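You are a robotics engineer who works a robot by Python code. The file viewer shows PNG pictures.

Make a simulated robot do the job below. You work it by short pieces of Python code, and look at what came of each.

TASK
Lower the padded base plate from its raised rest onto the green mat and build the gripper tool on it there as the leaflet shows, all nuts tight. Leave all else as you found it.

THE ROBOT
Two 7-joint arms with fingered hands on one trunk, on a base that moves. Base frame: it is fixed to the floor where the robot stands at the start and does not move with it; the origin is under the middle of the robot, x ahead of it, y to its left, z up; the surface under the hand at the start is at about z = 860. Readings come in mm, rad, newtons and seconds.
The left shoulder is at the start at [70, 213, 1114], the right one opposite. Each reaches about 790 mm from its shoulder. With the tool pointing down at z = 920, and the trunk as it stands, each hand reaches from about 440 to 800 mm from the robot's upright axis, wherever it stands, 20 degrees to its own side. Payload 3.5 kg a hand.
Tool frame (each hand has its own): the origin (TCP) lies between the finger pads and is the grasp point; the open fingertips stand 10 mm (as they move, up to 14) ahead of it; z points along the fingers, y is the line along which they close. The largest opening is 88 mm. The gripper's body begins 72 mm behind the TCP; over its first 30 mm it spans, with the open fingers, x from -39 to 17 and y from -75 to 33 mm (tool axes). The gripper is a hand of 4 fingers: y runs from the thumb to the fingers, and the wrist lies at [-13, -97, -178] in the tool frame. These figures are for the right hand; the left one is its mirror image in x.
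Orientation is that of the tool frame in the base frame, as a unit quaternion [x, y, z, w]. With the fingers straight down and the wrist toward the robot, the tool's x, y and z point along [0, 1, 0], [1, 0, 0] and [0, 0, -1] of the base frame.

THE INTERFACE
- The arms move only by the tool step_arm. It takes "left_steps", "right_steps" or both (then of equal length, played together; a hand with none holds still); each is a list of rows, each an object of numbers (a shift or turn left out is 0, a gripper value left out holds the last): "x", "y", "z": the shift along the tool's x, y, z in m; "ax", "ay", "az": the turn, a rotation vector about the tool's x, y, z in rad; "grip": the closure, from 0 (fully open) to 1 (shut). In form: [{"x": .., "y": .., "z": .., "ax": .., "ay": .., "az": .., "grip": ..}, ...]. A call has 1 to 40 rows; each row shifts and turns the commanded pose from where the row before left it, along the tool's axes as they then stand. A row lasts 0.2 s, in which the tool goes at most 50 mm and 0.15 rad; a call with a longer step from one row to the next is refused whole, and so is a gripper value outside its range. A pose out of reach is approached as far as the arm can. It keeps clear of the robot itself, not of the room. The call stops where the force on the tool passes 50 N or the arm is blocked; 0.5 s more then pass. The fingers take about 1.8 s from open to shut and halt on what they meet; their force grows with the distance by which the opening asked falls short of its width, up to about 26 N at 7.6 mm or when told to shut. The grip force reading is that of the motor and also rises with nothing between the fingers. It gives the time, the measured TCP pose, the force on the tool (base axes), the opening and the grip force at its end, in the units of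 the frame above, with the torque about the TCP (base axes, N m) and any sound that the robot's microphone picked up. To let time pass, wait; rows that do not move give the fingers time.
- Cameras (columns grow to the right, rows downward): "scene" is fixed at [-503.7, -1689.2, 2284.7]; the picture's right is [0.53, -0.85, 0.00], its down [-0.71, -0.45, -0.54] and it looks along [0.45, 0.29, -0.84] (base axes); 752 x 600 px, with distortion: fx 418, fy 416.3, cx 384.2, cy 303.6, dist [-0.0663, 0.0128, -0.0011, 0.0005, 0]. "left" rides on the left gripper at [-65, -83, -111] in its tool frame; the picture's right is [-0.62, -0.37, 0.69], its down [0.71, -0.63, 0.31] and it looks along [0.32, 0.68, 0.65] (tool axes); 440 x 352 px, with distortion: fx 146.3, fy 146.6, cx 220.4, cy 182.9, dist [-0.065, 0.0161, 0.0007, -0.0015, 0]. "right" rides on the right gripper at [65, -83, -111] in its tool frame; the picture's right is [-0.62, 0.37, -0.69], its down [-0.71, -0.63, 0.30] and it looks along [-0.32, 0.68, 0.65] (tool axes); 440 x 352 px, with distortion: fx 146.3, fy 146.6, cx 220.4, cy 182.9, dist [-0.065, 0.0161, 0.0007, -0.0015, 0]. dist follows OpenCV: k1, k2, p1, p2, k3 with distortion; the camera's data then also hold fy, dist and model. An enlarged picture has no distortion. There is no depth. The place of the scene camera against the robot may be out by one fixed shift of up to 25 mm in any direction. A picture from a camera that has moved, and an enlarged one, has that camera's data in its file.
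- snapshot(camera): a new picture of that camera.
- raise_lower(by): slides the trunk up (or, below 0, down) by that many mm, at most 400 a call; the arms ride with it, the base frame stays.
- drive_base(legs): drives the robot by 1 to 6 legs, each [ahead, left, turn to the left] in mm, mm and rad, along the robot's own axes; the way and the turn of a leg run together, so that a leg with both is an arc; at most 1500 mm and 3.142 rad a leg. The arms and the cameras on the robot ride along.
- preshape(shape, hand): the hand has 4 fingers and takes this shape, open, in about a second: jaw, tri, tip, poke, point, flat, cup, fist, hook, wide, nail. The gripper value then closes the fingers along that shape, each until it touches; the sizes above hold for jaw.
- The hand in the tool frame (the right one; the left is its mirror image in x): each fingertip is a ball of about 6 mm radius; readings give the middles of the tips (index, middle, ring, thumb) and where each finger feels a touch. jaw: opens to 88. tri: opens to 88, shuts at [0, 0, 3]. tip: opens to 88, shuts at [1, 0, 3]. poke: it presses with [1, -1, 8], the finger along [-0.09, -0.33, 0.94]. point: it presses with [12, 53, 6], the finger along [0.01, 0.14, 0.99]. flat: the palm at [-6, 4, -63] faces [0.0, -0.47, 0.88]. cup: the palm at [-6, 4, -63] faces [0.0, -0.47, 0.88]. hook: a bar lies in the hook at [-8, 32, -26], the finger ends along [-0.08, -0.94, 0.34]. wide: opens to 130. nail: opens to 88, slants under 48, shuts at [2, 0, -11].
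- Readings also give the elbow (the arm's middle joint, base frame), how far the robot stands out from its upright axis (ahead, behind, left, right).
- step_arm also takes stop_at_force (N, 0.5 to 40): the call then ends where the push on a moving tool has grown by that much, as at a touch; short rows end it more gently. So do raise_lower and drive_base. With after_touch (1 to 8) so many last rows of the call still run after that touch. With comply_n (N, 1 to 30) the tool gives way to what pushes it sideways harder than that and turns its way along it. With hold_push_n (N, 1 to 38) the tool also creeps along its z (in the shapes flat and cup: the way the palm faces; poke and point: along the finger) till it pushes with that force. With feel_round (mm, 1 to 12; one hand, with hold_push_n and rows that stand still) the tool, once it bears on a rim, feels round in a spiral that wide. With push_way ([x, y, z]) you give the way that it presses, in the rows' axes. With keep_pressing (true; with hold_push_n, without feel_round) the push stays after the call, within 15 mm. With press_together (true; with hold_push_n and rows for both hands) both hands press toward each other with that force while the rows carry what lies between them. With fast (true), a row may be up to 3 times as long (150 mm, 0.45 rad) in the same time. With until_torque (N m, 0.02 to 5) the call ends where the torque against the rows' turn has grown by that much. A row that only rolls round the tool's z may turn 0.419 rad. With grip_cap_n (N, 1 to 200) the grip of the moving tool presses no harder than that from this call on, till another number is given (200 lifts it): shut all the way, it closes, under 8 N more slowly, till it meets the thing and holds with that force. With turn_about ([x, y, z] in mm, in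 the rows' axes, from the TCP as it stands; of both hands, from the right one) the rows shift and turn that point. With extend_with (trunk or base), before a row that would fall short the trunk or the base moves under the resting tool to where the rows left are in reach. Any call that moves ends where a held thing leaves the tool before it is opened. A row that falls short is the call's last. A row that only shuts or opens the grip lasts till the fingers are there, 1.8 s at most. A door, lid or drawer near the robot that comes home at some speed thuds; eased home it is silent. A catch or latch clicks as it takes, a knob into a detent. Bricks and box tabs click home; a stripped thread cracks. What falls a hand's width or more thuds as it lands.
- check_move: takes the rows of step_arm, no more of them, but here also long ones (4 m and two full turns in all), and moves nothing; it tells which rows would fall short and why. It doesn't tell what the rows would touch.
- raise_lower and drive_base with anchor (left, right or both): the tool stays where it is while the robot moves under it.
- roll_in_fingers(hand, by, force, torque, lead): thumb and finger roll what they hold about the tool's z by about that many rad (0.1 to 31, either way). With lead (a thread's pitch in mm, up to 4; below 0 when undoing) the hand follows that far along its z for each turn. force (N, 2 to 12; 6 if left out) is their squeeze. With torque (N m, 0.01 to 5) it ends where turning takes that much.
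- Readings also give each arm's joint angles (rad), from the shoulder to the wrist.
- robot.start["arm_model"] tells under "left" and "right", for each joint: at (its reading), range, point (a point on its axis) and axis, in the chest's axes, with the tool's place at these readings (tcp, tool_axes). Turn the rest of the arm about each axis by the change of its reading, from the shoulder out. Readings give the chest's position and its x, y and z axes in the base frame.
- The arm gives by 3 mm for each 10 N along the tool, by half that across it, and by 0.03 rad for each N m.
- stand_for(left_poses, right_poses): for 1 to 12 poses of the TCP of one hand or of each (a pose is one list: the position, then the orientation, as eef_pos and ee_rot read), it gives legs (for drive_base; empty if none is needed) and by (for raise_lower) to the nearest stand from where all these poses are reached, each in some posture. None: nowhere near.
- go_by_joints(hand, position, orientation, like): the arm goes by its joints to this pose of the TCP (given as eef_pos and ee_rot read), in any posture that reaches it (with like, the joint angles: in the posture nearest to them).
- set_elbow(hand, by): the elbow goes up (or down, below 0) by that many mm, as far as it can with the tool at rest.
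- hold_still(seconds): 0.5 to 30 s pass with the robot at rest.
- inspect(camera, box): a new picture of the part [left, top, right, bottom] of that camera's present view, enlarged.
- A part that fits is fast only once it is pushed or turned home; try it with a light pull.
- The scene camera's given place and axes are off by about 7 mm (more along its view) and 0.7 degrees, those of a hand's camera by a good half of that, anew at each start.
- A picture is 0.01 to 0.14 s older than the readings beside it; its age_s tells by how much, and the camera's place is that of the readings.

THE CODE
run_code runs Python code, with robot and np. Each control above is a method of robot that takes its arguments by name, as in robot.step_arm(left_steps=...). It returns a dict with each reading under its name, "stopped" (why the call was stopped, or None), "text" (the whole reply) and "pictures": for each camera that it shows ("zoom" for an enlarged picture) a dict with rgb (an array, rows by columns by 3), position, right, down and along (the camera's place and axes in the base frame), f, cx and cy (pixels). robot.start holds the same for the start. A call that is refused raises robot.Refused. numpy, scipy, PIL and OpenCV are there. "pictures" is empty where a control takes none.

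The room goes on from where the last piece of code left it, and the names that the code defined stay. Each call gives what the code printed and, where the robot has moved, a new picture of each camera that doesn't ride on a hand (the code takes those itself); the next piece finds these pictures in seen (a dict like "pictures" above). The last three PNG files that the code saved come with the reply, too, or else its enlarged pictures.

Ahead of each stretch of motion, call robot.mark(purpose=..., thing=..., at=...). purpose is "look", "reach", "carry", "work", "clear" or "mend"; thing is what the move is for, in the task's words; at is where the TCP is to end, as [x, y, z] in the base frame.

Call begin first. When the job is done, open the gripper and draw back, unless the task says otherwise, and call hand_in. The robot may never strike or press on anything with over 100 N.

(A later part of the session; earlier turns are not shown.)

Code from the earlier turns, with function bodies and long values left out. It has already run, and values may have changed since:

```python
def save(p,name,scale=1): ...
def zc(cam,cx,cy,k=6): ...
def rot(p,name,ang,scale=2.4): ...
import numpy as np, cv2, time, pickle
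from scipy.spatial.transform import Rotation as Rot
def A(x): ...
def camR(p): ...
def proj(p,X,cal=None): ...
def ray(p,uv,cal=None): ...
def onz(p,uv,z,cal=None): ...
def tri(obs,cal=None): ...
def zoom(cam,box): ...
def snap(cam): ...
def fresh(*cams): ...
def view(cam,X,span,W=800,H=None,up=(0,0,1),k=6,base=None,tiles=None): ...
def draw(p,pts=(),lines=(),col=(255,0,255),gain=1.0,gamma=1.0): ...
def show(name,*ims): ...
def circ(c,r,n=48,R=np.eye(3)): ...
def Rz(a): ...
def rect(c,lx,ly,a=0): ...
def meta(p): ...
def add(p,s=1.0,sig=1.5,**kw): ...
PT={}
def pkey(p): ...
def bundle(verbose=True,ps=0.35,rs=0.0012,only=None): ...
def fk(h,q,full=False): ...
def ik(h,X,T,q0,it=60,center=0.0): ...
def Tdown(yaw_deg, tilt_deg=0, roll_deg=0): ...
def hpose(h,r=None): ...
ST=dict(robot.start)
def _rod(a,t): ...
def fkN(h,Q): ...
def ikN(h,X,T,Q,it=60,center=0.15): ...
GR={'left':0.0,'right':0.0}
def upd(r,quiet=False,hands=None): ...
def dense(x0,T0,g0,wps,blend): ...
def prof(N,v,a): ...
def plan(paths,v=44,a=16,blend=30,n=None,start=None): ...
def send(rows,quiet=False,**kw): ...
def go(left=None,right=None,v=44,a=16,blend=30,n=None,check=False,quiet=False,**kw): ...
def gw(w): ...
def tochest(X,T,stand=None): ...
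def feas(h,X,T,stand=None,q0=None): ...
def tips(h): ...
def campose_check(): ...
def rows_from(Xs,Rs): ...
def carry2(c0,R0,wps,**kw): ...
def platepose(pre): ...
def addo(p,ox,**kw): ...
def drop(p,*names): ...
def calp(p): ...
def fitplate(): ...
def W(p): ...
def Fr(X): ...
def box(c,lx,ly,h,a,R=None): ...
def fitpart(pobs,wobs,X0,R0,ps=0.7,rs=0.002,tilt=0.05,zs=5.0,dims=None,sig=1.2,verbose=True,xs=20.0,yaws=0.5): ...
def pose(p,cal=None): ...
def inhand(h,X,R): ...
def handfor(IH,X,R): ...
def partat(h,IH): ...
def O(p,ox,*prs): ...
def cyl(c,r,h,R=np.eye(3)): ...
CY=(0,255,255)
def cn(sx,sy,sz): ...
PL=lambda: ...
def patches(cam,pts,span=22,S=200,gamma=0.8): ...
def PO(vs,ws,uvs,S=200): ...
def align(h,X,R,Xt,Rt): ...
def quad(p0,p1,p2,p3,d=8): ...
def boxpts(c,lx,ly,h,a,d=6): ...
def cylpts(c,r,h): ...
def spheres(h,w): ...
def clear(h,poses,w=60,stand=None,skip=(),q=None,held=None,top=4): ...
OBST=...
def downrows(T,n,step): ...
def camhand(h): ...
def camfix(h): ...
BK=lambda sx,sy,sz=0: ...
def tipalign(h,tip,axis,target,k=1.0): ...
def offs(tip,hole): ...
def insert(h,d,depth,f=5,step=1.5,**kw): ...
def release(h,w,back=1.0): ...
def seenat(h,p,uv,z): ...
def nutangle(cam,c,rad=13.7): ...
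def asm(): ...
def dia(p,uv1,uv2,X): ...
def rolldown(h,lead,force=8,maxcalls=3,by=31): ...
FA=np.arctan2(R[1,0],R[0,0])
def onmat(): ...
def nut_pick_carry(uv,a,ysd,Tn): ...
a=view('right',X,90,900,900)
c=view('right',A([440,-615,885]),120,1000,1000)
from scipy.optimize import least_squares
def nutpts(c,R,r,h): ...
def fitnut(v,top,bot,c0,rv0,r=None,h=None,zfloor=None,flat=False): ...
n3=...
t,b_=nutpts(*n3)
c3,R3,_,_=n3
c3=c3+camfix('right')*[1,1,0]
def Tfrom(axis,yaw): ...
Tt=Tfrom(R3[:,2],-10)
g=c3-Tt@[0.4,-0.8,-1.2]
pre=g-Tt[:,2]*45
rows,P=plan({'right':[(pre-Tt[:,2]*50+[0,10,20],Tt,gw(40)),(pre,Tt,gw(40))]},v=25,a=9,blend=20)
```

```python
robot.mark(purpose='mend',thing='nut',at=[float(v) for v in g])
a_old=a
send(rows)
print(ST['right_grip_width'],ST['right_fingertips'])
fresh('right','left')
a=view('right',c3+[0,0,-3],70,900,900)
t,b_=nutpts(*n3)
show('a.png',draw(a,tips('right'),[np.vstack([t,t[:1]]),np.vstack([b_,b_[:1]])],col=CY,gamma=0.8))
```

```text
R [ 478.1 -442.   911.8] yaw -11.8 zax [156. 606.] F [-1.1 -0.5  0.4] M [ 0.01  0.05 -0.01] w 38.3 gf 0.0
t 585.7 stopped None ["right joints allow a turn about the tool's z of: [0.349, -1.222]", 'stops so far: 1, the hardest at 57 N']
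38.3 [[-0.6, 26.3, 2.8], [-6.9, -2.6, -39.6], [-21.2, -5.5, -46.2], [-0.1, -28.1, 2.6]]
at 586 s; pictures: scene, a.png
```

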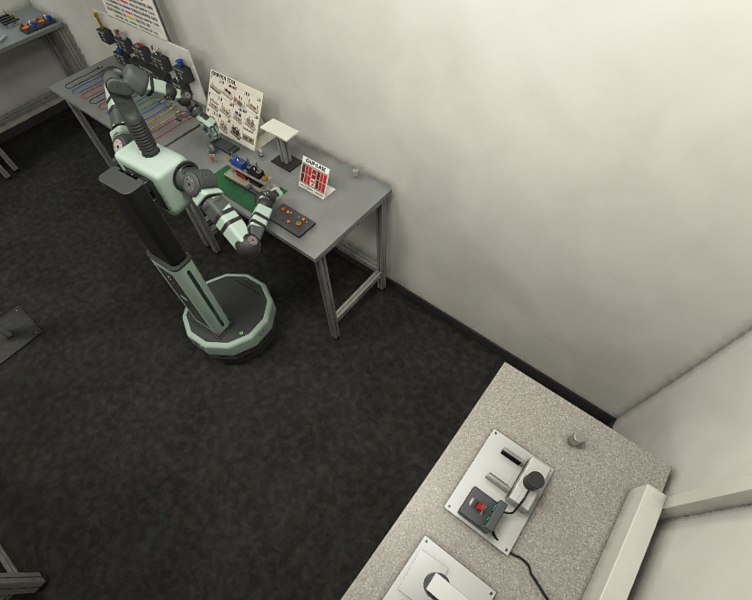

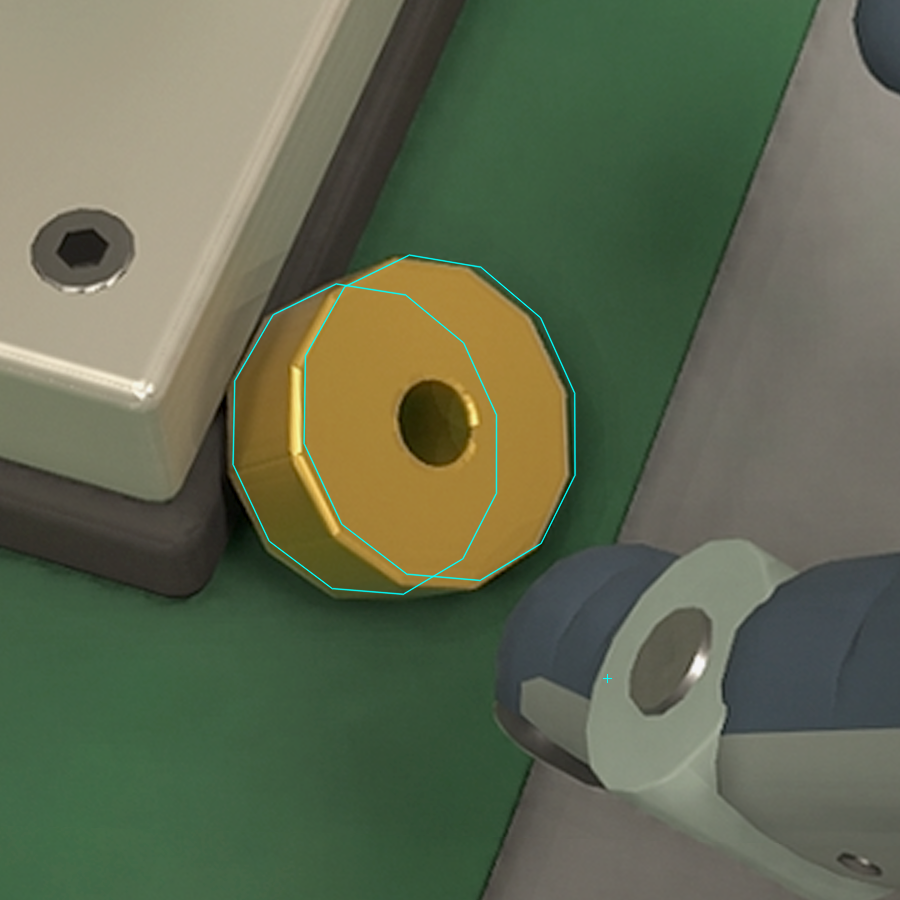

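```python
n3b=fitnut(a,[(402,256),(474,268),(534,319),(570,394),(571,477),(538,548),(474,589),(402,585),(336,535),(296,453),(295,367),(336,289)],[(330,286),(267,318),(228,384),(228,470),(264,547),(330,598)],n3[0],[0.6,-0.16],zfloor=862.5)
cf=camfix('right'); print(cf)
c3=n3b[0]+cf*[1,1,0.5]; ax=(n3b[1][:,2]+n3[1][:,2]); ax/=np.linalg.norm(ax)
Tt=Tfrom(ax,-10); g=c3-Tt@[0.2,-0.8,-1.6]; print(g,ax)
rows,_=plan({'right':[(g-Tt[:,2]*16,Tt,gw(39)),(g,Tt,gw(37))]},v=10,a=4,blend=4)
send(rows)
fresh('right'); a=view('right',c3+[0,0,-3],70,900,900); t,b_=nutpts(*n3b)
show('a.png',draw(a,tips('right'),[np.vstack([t,t[:1]]),np.vstack([b_,b_[:1]])],col=CY,gamma=0.8))
x,T=hpose('right'); print('nut top centre in tool',T.T@(c3-x),T.T@ax,ST['right_fingertips'])
```

```text
c [ 483.69 -415.71  878.96] axis [-0.17 -0.62  0.77] r 13.044562139560536 h 10.659623561719384 rms 1.204347822926149 spin 7.1169564316853045
[ 0.55 -0.36 -1.7 ]
[ 485.25 -415.41  876.78] [-0.16 -0.61  0.77]
R [ 485.2 -415.6  878.1] yaw -11.8 zax [162. 611.] F [0.6 0.1 0.7] M [ 0.04 -0.02 -0.04] w 37.4 gf 0.2
t 587.5 stopped None ["right joints allow a turn about the tool's z of: [0.349, -1.047]", 'stops so far: 1, the hardest at 57 N']
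nut top centre in tool [-0.48 -0.85 -0.45] [-0. -0. -1.] [[-0.3, 25.2, 3.0], [-6.9, -2.6, -39.6], [-21.2, -5.5, -46.2], [0.7, -25.4, 3.3]]
at 587 s; pictures: scene, a.png
```

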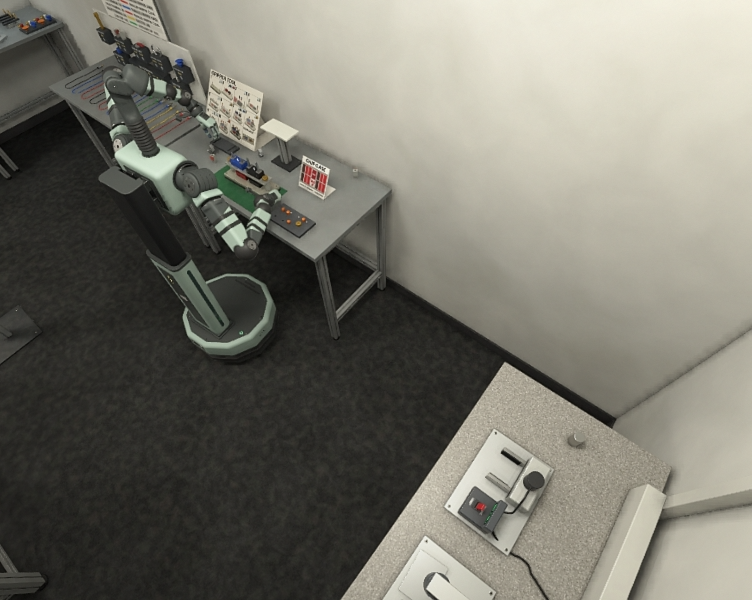

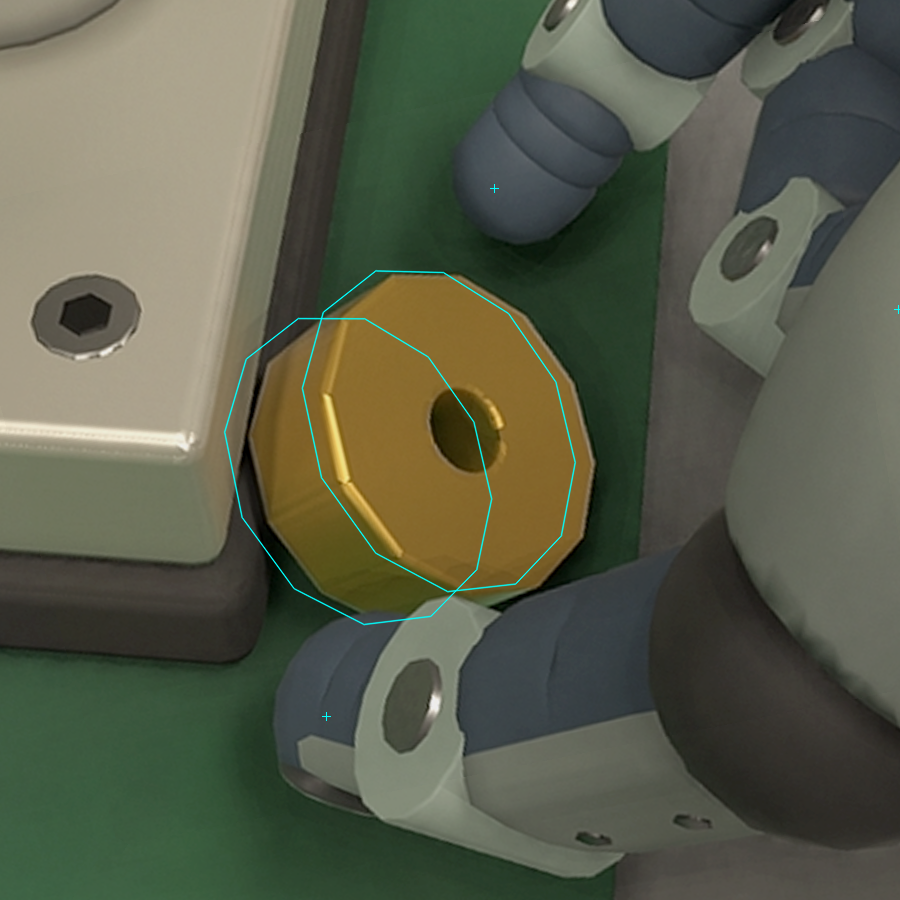

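```python
nb=fitnut(a,[(396,275),(460,276),(527,318),(575,386),(595,465),(583,537),(541,586),(401,556),(346,483),(327,396),(346,317)],[(268,360),(249,436),(266,522),(317,591)],n3b[0],[0.62,-0.17],zfloor=862.5)
ch=camhand('right'); x,T=hpose('right'); print('in tool',T.T@(nb[0]-ch),T.T@nb[1][:,2],camfix('right'))
print('tips seen',[T.T@(onz(a,u,z)-ch) for u,z in (((518,180),(ch+T@A(ST['right_fingertips'][0]))[2]),)])
```

```text
c [ 483.5  -417.4   878.76] axis [-0.16 -0.62  0.77] r 13.022448859897185 h 10.393835861206117 rms 1.1805254086249855 spin 7.878305279301379
in tool [-0.99 -2.61 -0.03] [-0.01  0.   -1.  ] [-0.99  1.56 -1.37]
tips seen [array([-0.78, 24.03,  2.54])]
at 587 s; pictures: none, as the robot has not moved
```

```python
send({'right':[dict(x=-0.0011,y=-0.0016,z=0.0017),{'grip':1.0}]},grip_cap_n=8)
print(ST['right_fingertips'],ST.get('right_touch'))
assert ST['stopped'] is None and 19<ST['right_grip_width']<28
x,T=hpose('right')
T2=Tdown(np.degrees(FA)+25)
st=W([0,-57.7,101.8]); tg=st+[0,0,4+10.5-1.5]-T2@A([0.2,-0.8,0])
robot.mark(purpose='carry',thing='nut',at=[float(v) for v in tg+[0,0,-12]])
rows,_=plan({'right':[(x-T[:,2]*20+[0,0,8],T)]},v=10,a=4,blend=4); send(rows); print(ST['right_fingertips'])
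fresh('right'); x,T=hpose('right'); a=view('right',x+T@A([0,0,3]),60,900,900)
ch=camhand('right'); t,b_=nutpts(ch+T@A([0.2,-0.8,-1.7]),nb[1],13.04,10.5)
show('a.png',draw(a,[],[np.vstack([t,t[:1]]),np.vstack([b_,b_[:1]])],col=CY,gamma=0.8))
```

```text
R [ 482.6 -414.2  876.5] yaw -11.7 zax [161. 610.] F [ 0.5  0.1 -0.2] M [ 0.    0.03 -0.01] w 20.3 gf 8.2
t 589.1 stopped None ['right_touch: [[0.8, 12.0, 2.2], -, -, [0.7, -12.5, 2.1]]', "right joints allow a turn about the tool's z of: [0.349, -1.047]", 'stops so far: 1, the hardest at 57 N']
[[1.0, 14.7, 3.0], [-7.4, -2.5, -44.6], [-21.7, -5.4, -49.7], [0.1, -17.8, 1.4]] [[0.8, 12.0, 2.2], None, None, [0.7, -12.5, 2.1]]
R [ 480.7 -426.5  898.7] yaw -11.7 zax [159. 610.] F [-0.9 -0.2  0.1] M [ 0.01  0.01 -0.01] w 18.8 gf 8.3
t 590.6 stopped None ['right_touch: [[0.5, 12.1, 3.3], -, -, [0.0, -11.9, 2.9]]', "right joints allow a turn about the tool's z of: [0.349, -1.222]", 'stops so far: 1, the hardest at 57 N']
[[-0.2, 15.5, 3.1], [-6.4, -1.7, -49.6], [-20.8, -4.8, -55.2], [0.0, -15.8, 4.2]]
at 591 s; pictures: scene, a.png
```

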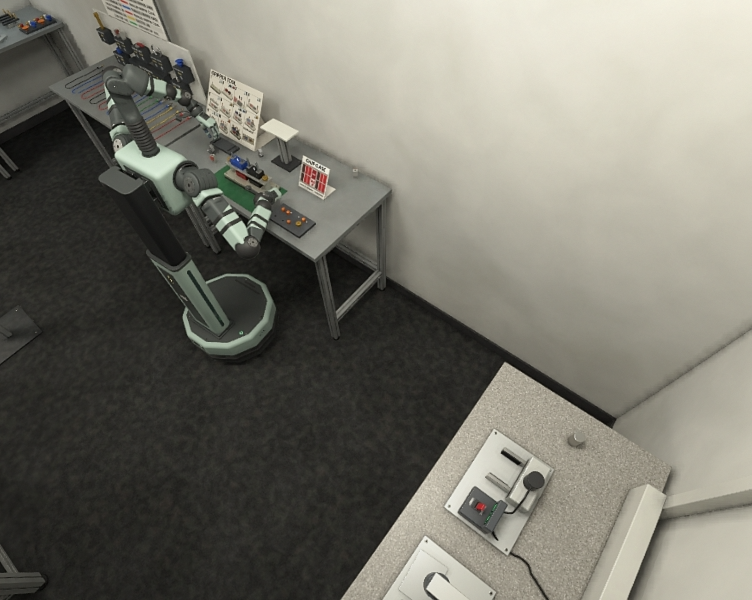

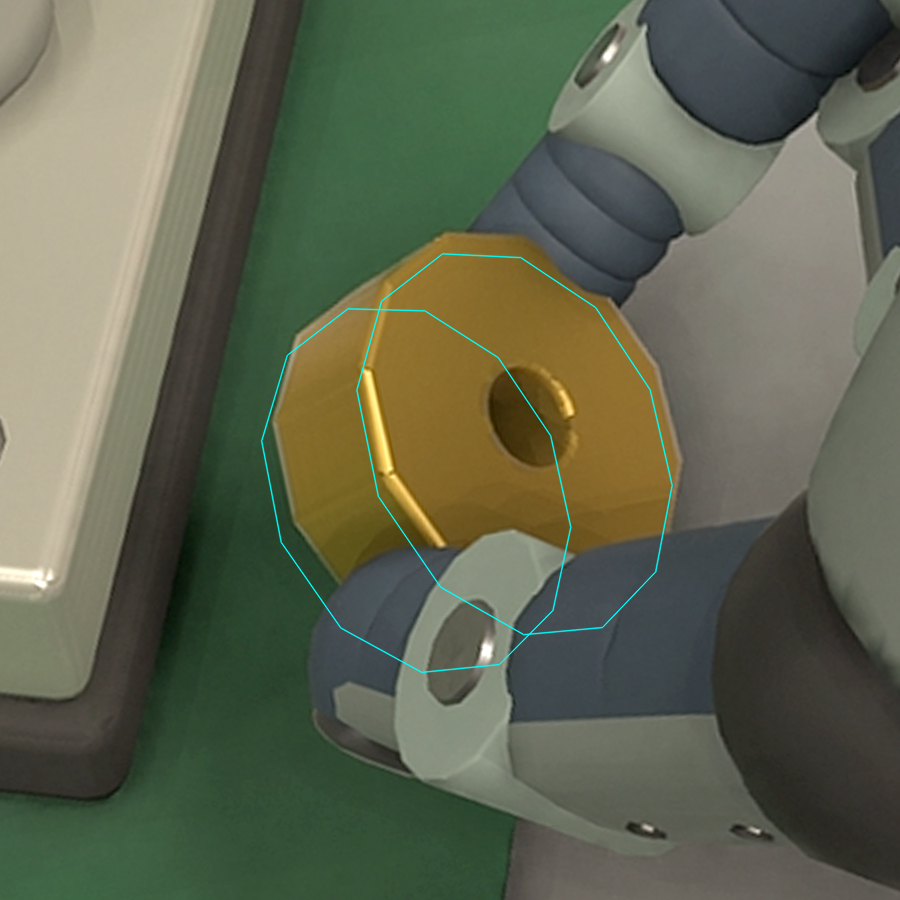

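```python
def fitnut2(v,top,bot,c0,R0,r=13.04,h=10.5):
    top=A(top); bot=A(bot)
    def unp(q): return q[:3],Rot.from_rotvec(q[3:6]).as_matrix()@R0
    def res(q):
        c_,R=unp(q); t,b=nutpts(c_,R,r,h); pt=proj(v,t); pb=proj(v,b); o=[]
        for u in top: d=pt-u; o+=list(d[np.argmin((d**2).sum(1))])
        for u in bot: d=pb-u; o+=list(d[np.argmin((d**2).sum(1))])
        return o+list((q[:3]-c0)*1.0)
    best=min((least_squares(res,[*c0,*(R0[:,2]*s)]) for s in np.radians([0,8,-8,15])),key=lambda z:z.cost)
    c_,R=unp(best.x); print('rms',np.sqrt(2*best.cost/len(best.fun))); return c_,R
cN,RN=fitnut2(a,[(445,234),(524,237),(657,366),(682,464),(387,474),(367,371),(391,281)],[(299,336),(274,424),(294,522)],ch+T@A([0,0,-1.7]),nb[1])
IHc=T.T@(cN-ch); IHa=T.T@RN[:,2]; print(IHc,IHa)
st=W([0,-57.7,101.8]); tg=st+[0,0,4+10.5]-T2@IHc
RP=[(x+[-5,-18,45],),([490,-435,1020],T2),([505,-385,1072],),(tg+[-3,-12,62],),(tg+[0,0,30],),(tg,)]
rows,P=plan({'right':RP},v=30,a=6,blend=22); clear('right',P['right'],28,held=cylpts([0,0,9],13,11)); print(tg,len(rows['right']))
print(robot.check_move(right_steps=rows['right'])['text'])
```

```text
rms 1.5898085718568666
[-0.12  1.29 -1.43] [ 0.  0. -1.]
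right rows 23 joint margin 0.01 [('blackb', (10, 'held', 19)), ('sR', (35, 'finger', 0)), ('top', (39, 'held', 3)), ('blue', (58, 'finger', 23))]
[ 526.   -310.5  1006.67] 23
every row is in reach
right fingertips at the last pose, as now bent (base frame): [[540.0, -306.0, 1005.0], [526.0, -319.0, 1058.0], [529.0, -333.0, 1063.0], [511.0, -317.0, 1005.0]]
at 591 s; pictures: scene
```

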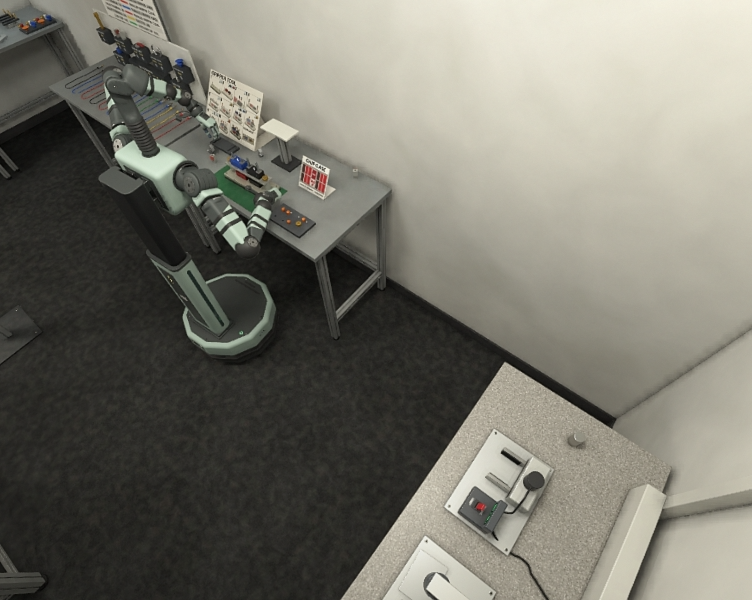

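```python
send(rows); print(ST['right_fingertips'])
def looknut(st):
    fresh('left','right'); x,T=hpose('right')
    a=view('right',st+[0,0,4],60,800,800); b=view('left',st+[0,0,6],60,800,800)
    L=[A([st,st-[0,0,12]])]
    show('a.png',draw(a,[st],L,col=CY,gamma=0.7),draw(b,[st],L,col=CY,gamma=0.7)); return a,b
a,b=looknut(st)
```

```text
R [ 525.5 -310.9 1007.3] yaw 20.9 zax [5. 7.] F [-0.1 -0.1 -0.8] M [-0.02  0.01 -0.01] w 17.8 gf 7.7
t 595.4 stopped None ['right_touch: [[1.2, 12.3, 3.1], -, -, [0.4, -12.2, 2.8]]', "right joints allow a turn about the tool's z of: [3.84, -3.142]", 'stops so far: 1, the hardest at 57 N']
[[-0.2, 15.5, 3.1], [-6.4, -1.7, -49.6], [-20.8, -4.8, -55.2], [0.0, -15.8, 4.2]]
at 595 s; pictures: scene, a.png
```

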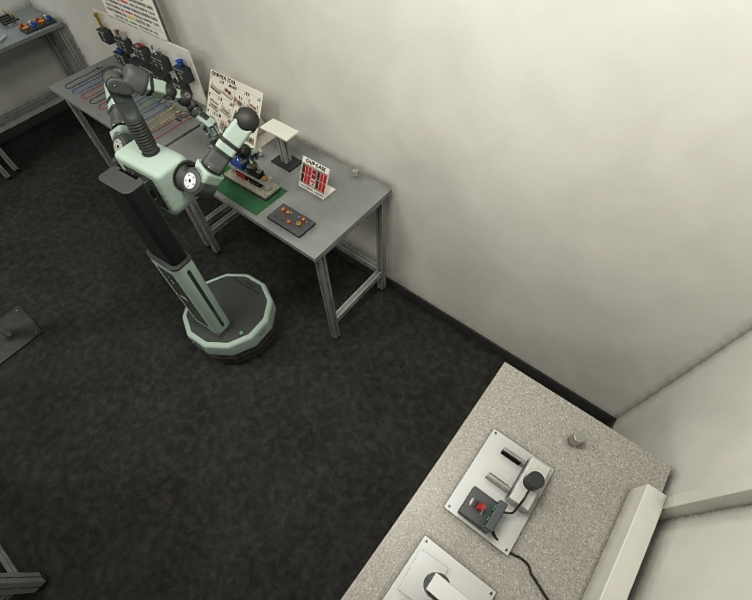

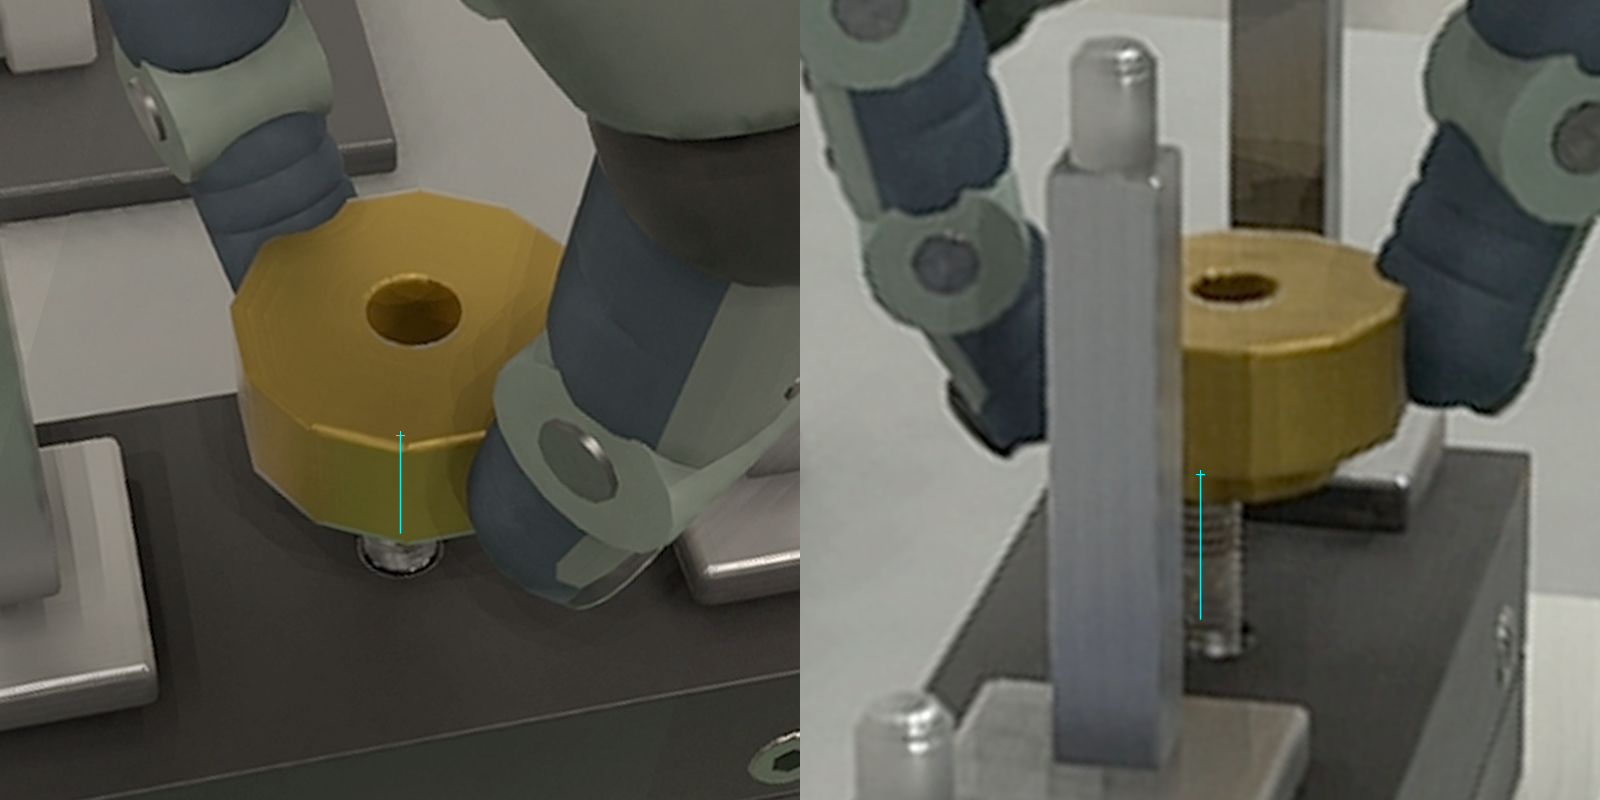

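```python
d=offs([(a,(414,311)),(b,(435,287))],[(a,(401,545)),(b,(415,641))])
x,T=hpose('right'); ch=camhand('right')
cN,RN=fitnut2(a,[(421,191),(510,208),(264,243),(232,308),(245,377),(311,428),(405,447)],[(254,469),(318,523),(410,543)],ch+T@IHc,T@np.diag([1,-1,-1])@Rz(0.1))
print(Fr(cN),RN[:,2],T.T@(cN-ch), Fr(onz(a,(401,545),W([0,0,89.6])[2])), T[:,2])
Xn,_=tri([(a,(414,311)),(b,(435,287))])
print('nut bottom, collar',[Fr(onz(b,u,Xn[2]-h_)) for u,h_ in (((435,470),14),)], 'body top',Fr(tri([(a,(401,545)),(b,(415,641))])[0]))
```

```text
tip [ -2.34 -58.21 117.09] hole [ -0.81 -57.63  88.44] miss [0.32 0.32] [0.5 0.5] offset [  1.56   0.48 -28.65]
rms 1.8574556465068022
[ -0.39 -58.61 115.5 ] [0.01 0.01 1.  ] [-1.21  0.98 -0.93] [ -1.06 -57.55  89.6 ] [ 0.    0.01 -1.  ]
nut bottom, collar [array([ -3.04, -55.93, 103.09])] body top [ -0.81 -57.63  88.44]
at 595 s; pictures: none, as the robot has not moved
```

```python
insert('right',d,14,f=3,step=1.0)
a,b=looknut(st)
```

```text
R [ 529.  -310.8  996.7] yaw 20.9 zax [5. 7.] F [-0.8 -1.   0.1] M [ 0.01 -0.04  0.01] w 17.5 gf 7.9
t 599.4 stopped stopped in row 16 (right hand): the force on the tool changed by as much as was asked; the commanded pose now lies on the row's line, as far along as the tool got ['right_touch: [[0.0, 11.8, 2.9], -, -, [0.3, -11.4, 3.2]]', "right joints allow a turn about the tool's z of: [3.84, -3.142]", 'stops so far: 1, the hardest at 57 N', "stopped in row 16 (right hand): the force on the tool changed by as much as was asked; the commanded pose now lies on the row's line, as far along as the tool got"]
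sank [-3.5 -0.1 10.6]
at 599 s; pictures: scene, a.png
```

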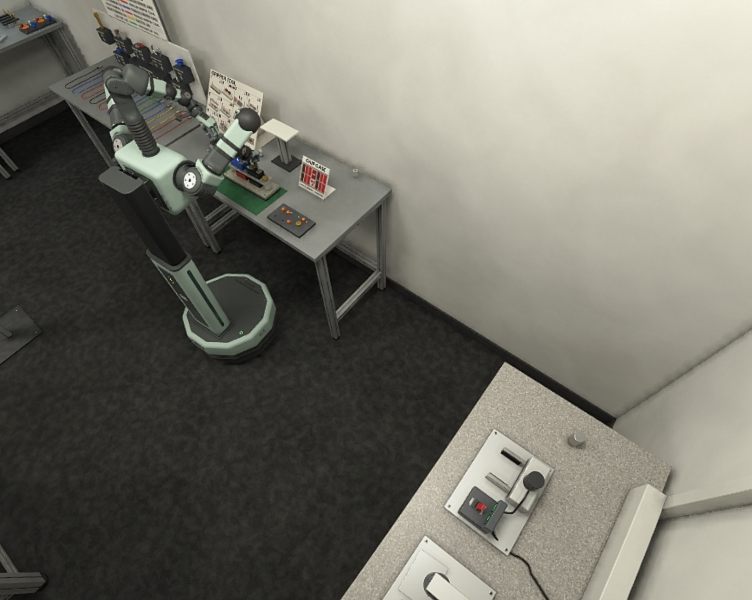

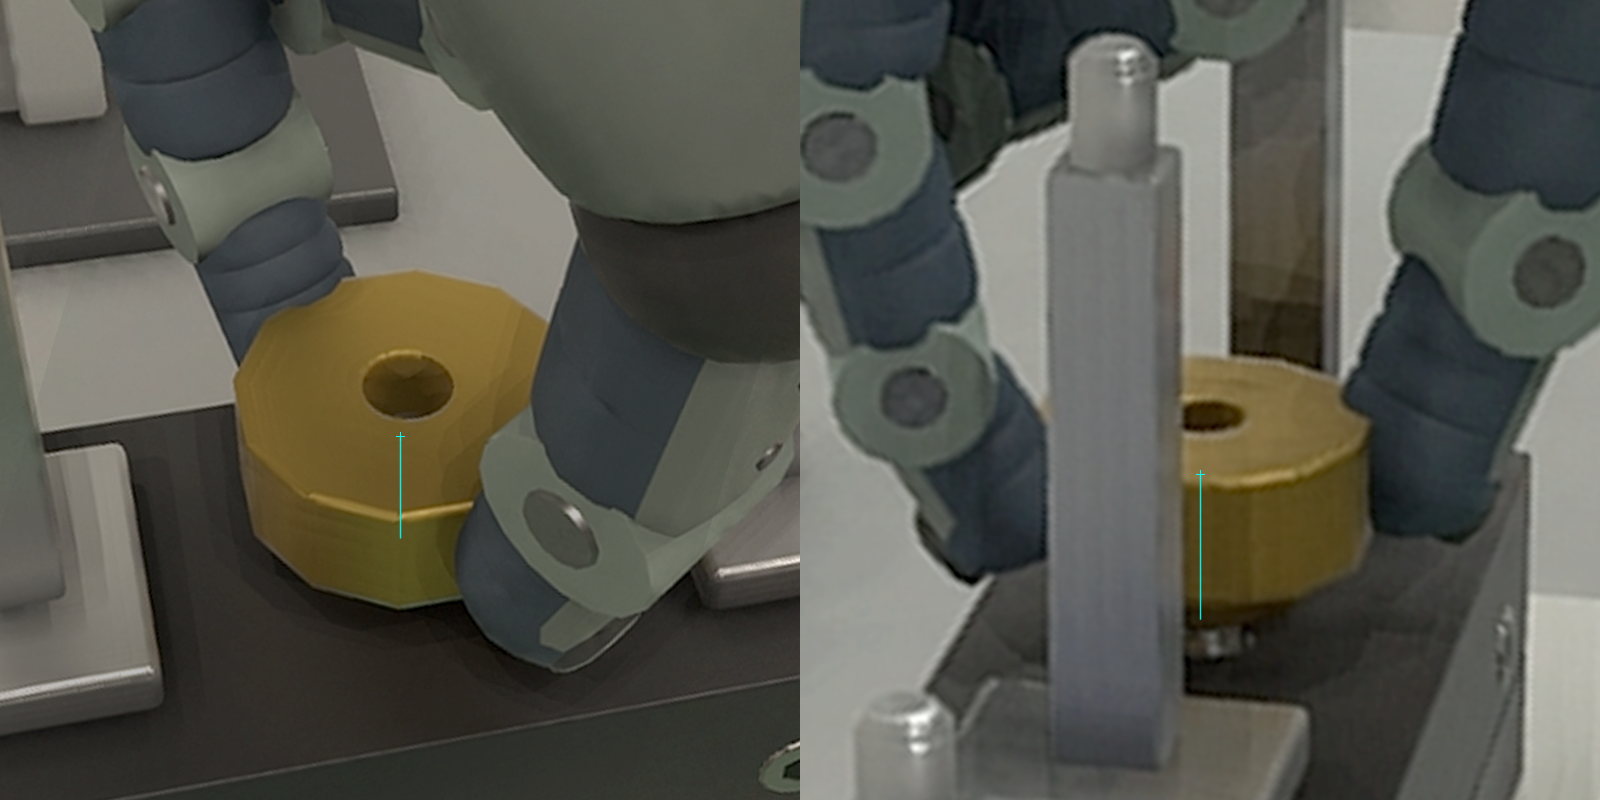

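```python
print(Fr(tri([(a,(408,385)),(b,(403,415))])[0]))
x,T=hpose('right')
robot.mark(purpose='work',thing='nut',at=[float(v) for v in x+[0,0,-4]])
r=robot.roll_in_fingers(hand='right',by=16,force=6,torque=0.05,lead=1.0); upd(r); print(r['text'][-900:])
a,b=looknut(st)
```

```text
[  0.14 -58.35 106.61]
L [ 560.1  -20.2 1034.9] yaw -78.2 zax [-0.  2.] F [0.5 0.5 0.5] M [ 0.03 -0.01 -0.01] w 20.4 gf 0.0
R [ 527.4 -311.   993.1] yaw 20.9 zax [3. 5.] F [0.3 1.  0.5] M [-0.07  0.    0.02] w 19.9 gf 0.0
t 647.0 stopped None ['right_touch: [-, -, [-25.9, -6.5, -33.7], -]', 'stops so far: 1, the hardest at 57 N', 'fingers rolled: 16.074', 'strokes: 24']
.2, 1.7]]
left_joint angles: [2.505, 0.674, 0.213, 1.897, 0.026, -0.62, -1.62]
left_elbow: [332.1, 165.7, 1394.7]
right_eef_pos: [527.4, -311.0, 993.1]
right_ee_rot: [0.567, 0.823, 0.003, 0.0]
right_ft_force: [0.3, 1.0, 0.5]
right_moment: [-0.07, 0.0, 0.02]
right_grip_width: 19.9
right_gripper_force: 0.0
right_shape: tip
right_fingertips: [[8.2, 18.0, 3.6], [-7.1, -1.6, -42.9], [-20.8, -4.4, -50.0], [-7.8, -16.5, 2.7]]
right_touch: [-, -, [-25.9, -6.5, -33.7], -]
right_joint angles: [2.279, 0.394, 0.763, 2.323, 0.658, 0.457, -0.229]
right_elbow: [396.1, -535.5, 1388.2]
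trunk travel left (down, up): [-786.0, 54.0]
robot x, y, heading: [98.4, -227.1, -0.005]
stands out: [503.0, 265.0, 468.0, 378.0]
chest position: [103.7, -227.3, 1221.1]
chest axes: [[1.0, -0.002, -0.0031], [0.002, 1.0, -0.0008], [0.0031, 0.0008, 1.0]]
stops so far: 1, the hardest at 57 N
fingers rolled: 16.074
strokes: 24
at 647 s; pictures: scene, a.png
```

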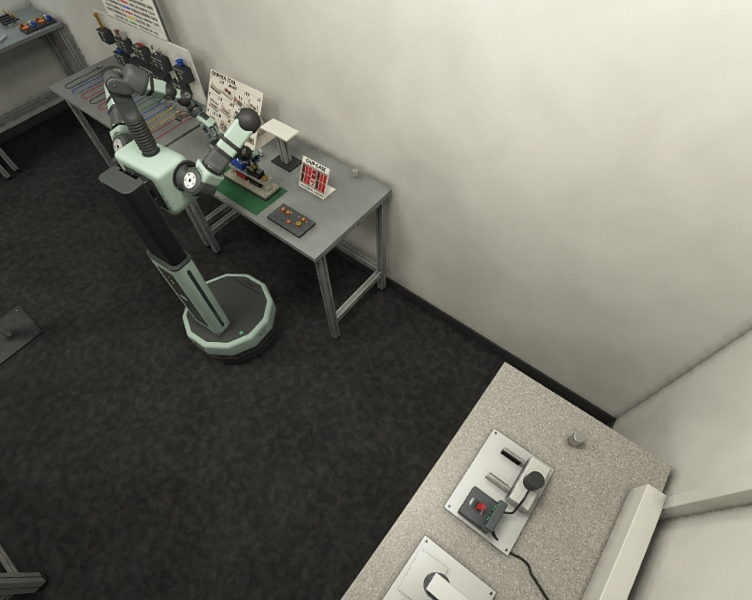

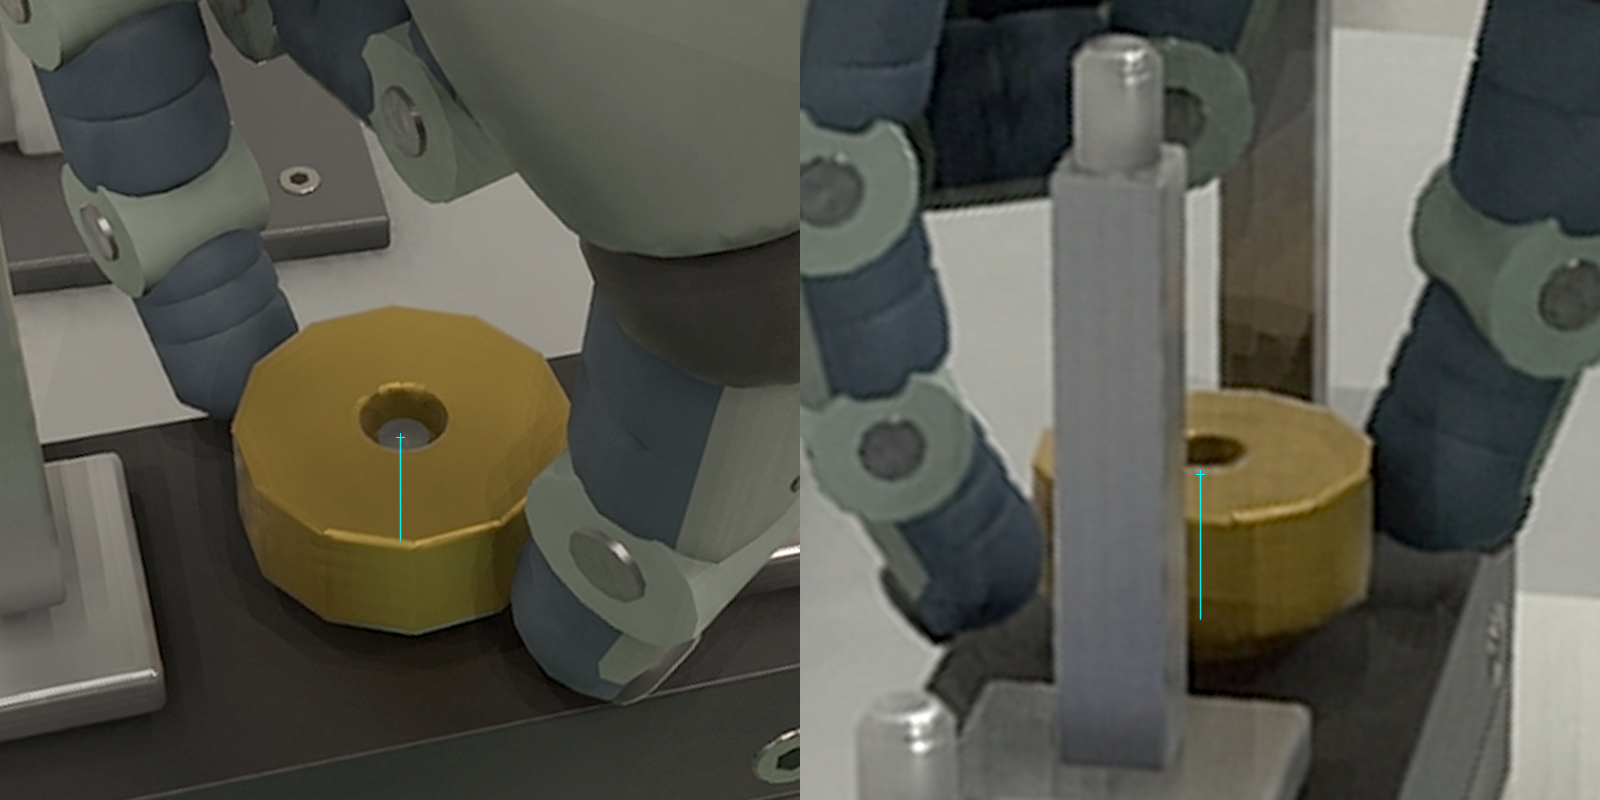

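```python
print(Fr(tri([(a,(404,417)),(b,(408,451))])[0]))
send({'right':[dict(z=-0.002,az=-0.07)]}); print(ST['right_fingertips'])
r=robot.roll_in_fingers(hand='right',by=14,force=6,torque=0.05,lead=1.0); upd(r); print(r['text'][:300]); print(r['text'][-300:])
a,b=looknut(st)
```

```text
[ -0.36 -57.93 103.85]
R [ 526.7 -311.   994.8] yaw 25.0 zax [4. 2.] F [ 0.  -0.2 -0.1] M [ 0.03 -0.01 -0.04] w 28.6 gf 0.1
t 648.0 stopped None ["right joints allow a turn about the tool's z of: [4.014, -2.967]", 'stops so far: 1, the hardest at 57 N']
[[1.3, 19.8, 4.0], [-6.8, -3.1, -40.1], [-20.6, -6.1, -46.1], [-0.5, -21.1, 1.6]]
L [ 559.4  -19.5 1034.1] yaw -78.2 zax [-0.  2.] F [-0.6  0.3  0.7] M [-0.01 -0.05 -0.02] w 20.4 gf 0.1
R [ 526.7 -311.4  993.4] yaw 25.0 zax [4. 2.] F [ 0.4 -0.1 -0.1] M [ 0.01 -0.01  0.04] w 31.4 gf 0.1
t 669.4 stopped the twist at the wrist rose to the torque asked for ['left_mean force: [-0.15, -0.03, 0.14]', 'right_mean force: [0.57, 0.45, 0.31]', 'stops so far: 1, the hardest at 57 N', 'fingers rolled: 6.336', 'strokes: 9', 'stopped: the twist at the wrist rose to the torque asked for']
time: 669.4
left_eef_pos: [559.4, -19.5, 1034.1]
left_ee_rot: [0.995, 0.103, 0.0, -0.001]
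left_ft_force: [-0.6, 0.3, 0.7]
left_mean force: [-0.15, -0.03, 0.14]
left_moment: [-0.01, -0.05, -0.02]
left_grip_width: 20.4
left_gripper_force: 0.1
left_shape: tri
left_fingertips: [[-7.7, 15.5, 2.8], [7.1, 
.005]
stands out: [503.0, 265.0, 468.0, 393.0]
chest position: [102.6, -225.8, 1223.9]
chest axes: [[1.0, -0.002, -0.0031], [0.002, 1.0, -0.0006], [0.0031, 0.0006, 1.0]]
stops so far: 1, the hardest at 57 N
fingers rolled: 6.336
strokes: 9
stopped: the twist at the wrist rose to the torque asked for
at 669 s; pictures: scene, a.png
```

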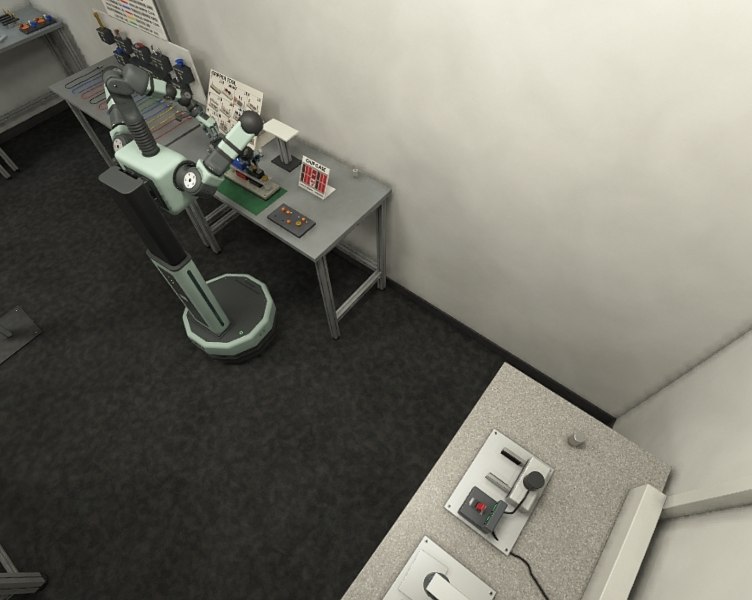

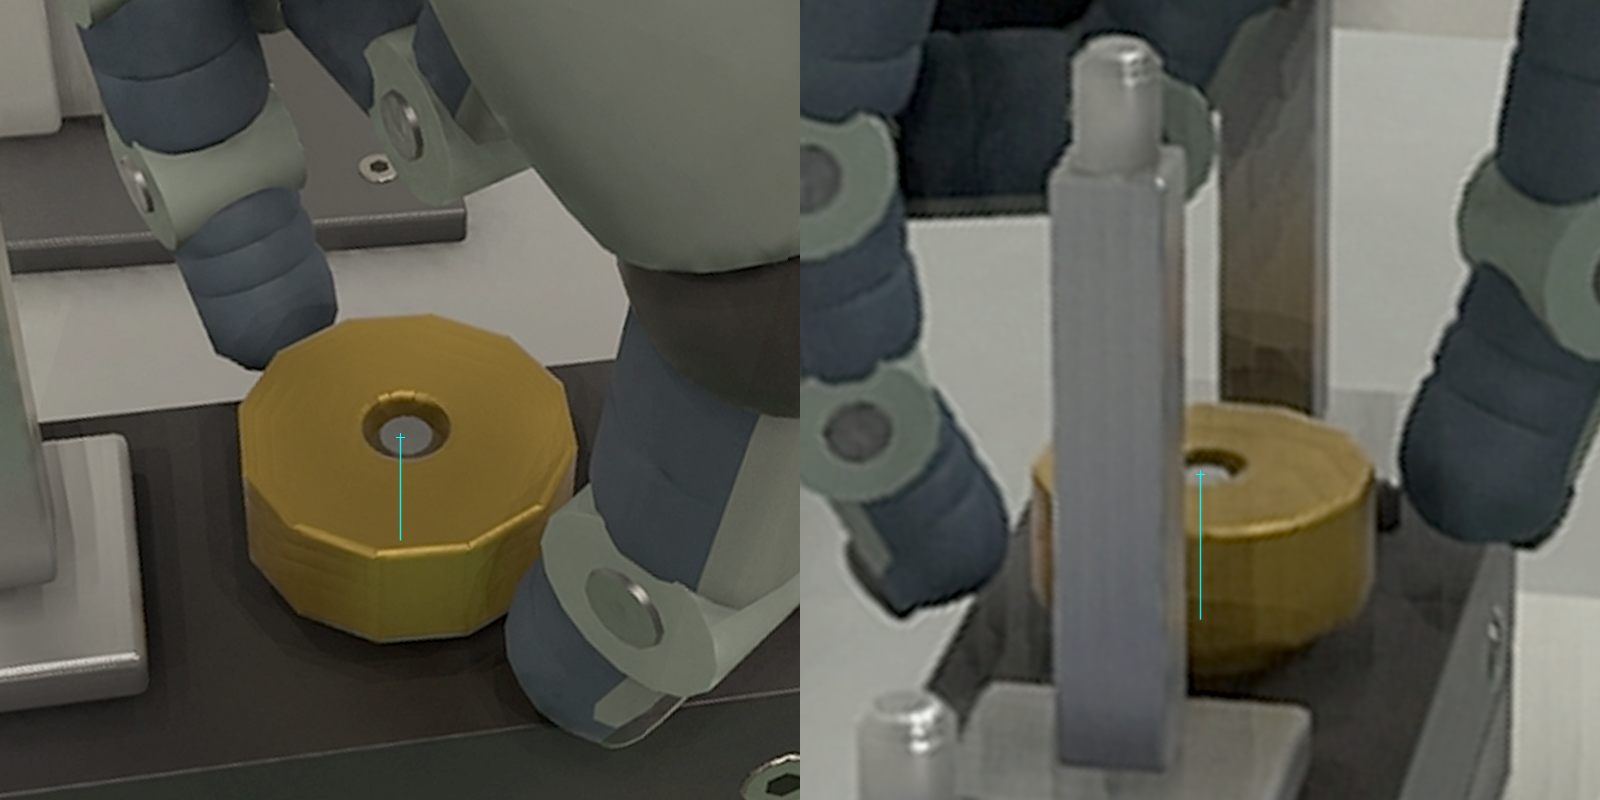

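```python
x,T=hpose('right'); ch=camhand('right')
cN,RN=fitnut2(a,[(430,315),(345,320),(276,351),(239,407),(246,472),(296,527),(378,554),(470,548),(541,507),(576,445),(565,383),(512,336)],[(252,562),(300,616),(380,642),(467,636)],ch+T@A([0,0,-1]),Rz(0.1))
Nt=T.T@(cN-ch); print(Nt,Fr(cN),Fr(tri([(a,(406,424)),(b,(409,465))])[0]),camfix('right'))
N=x+T@Nt
def Troll(th,ph=11):
    yaw=np.degrees(FA)+th; t=np.radians(yaw); p=np.radians(ph)
    return Tfrom([-np.sin(t)*np.sin(p),np.cos(t)*np.sin(p),np.cos(p)],yaw)
T3=Troll(20); g3=N+[0,0,-4.5]-T3@A([0,-1.5,3]); print(N,g3)
def turnrows(T,n,da=0.07):
    v=T.T@A([0,0,-da]); return [dict(ax=float(v[0]),ay=float(v[1]),az=float(v[2])) for _ in range(n)]
rows,_=plan({'right':[(x+[0,0,12],T),(g3+[0,2,28],T3),(g3,T3)]},v=15,a=5,blend=4)
print(robot.check_move(right_steps=rows['right']+turnrows(T3,9))['text'])
```

```text
rms 1.582879928119663
[ 0.05  1.03 -0.12] [  0.97 -58.32 101.87] [ -0.29 -58.09 102.77] [-0.57 -0.1  -0.15]
[ 527.61 -310.92  993.52] [ 528.89 -309.95  991.97]
every row is in reach
right fingertips at the last pose, as now bent (base frame): [[548.0, -318.0, 990.0], [527.0, -309.0, 1031.0], [520.0, -319.0, 1041.0], [509.0, -302.0, 991.0]]
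at 669 s; pictures: scene
```

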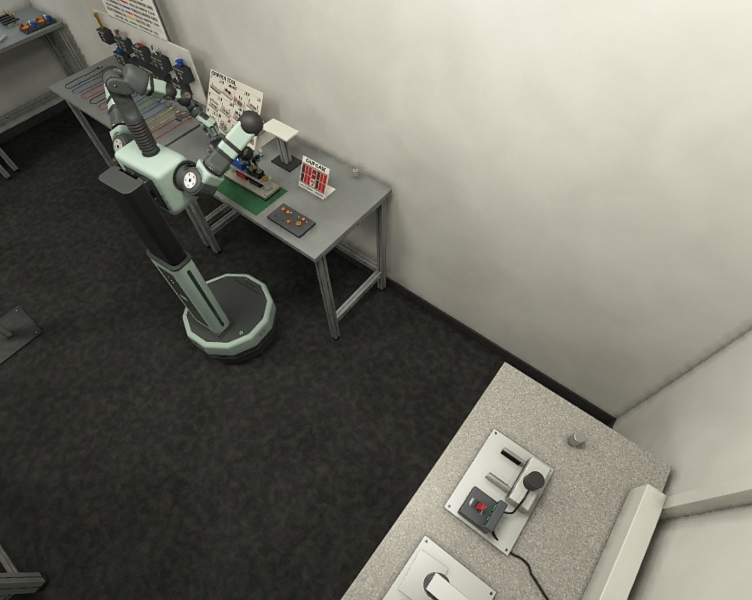

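```python
N=(N+W([-0.29,-58.09,102.77])+camfix('right'))/2; g3=N+[0,0,-4.5]-T3@A([0,-1.5,3]); print(N,g3)
robot.mark(purpose='reach',thing='nut',at=[float(v) for v in g3])
rows,_=plan({'right':[(x+[0,0,12],T,gw(36)),(g3+[0,2,28],T3,gw(50))]},v=15,a=6,blend=6); send(rows)
upd(robot.preshape(shape='tri',hand='right')); GR['right']=0.0; print(ST['right_fingertips'],ST['right_grip_width'])
rows,_=plan({'right':[(g3+[0,1,18],T3,gw(48)),(g3+[0,0,8],T3,gw(40)),(g3,T3,gw(38))]},v=5,a=3,blend=3); print(len(rows['right'])); send(rows,stop_at_force=6)
print(ST['right_fingertips'])
a,b=looknut(st)
```

```text
[ 526.99 -310.76  993.97] [ 528.27 -309.79  992.42]
R [ 529.  -308.2 1021.8] yaw 16.5 zax [  56. -181.] F [ 0.6  0.4 -0.3] M [-0.04 -0.01 -0.02] w 48.6 gf 0.0
t 671.5 stopped None ["right joints allow a turn about the tool's z of: [0.873, -2.967]", 'stops so far: 1, the hardest at 57 N']
L [ 559.2  -19.1 1034. ] yaw -78.2 zax [-0.  2.] F [ 0.8  0.2 -0.1] M [0.01 0.02 0.01] w 20.4 gf 0.1
R [ 529.1 -308.4 1021.8] yaw 16.5 zax [  56. -181.] F [0.1 0.5 0.1] M [-0.02 -0.01  0.03] w 79.6 gf 0.1
t 672.4 stopped None ['stops so far: 1, the hardest at 57 N']
[[6.8, 48.8, 3.3], [-7.7, 44.8, 4.7], [-21.8, -5.7, -45.1], [-0.4, -49.8, -0.1]] 79.6
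8
R [ 527.1 -308.4  992.2] yaw 16.3 zax [  55. -183.] F [-0.7 -0.5 -0.3] M [-0.02 -0.01  0.  ] w 37.4 gf 0.1
t 674.7 stopped None ["right joints allow a turn about the tool's z of: [0.873, -2.967]", 'stops so far: 1, the hardest at 57 N']
[[6.1, 24.4, 3.7], [-6.5, 24.0, 2.7], [-21.8, -5.7, -45.1], [0.2, -25.9, 2.7]]
at 675 s; pictures: scene, a.png
```

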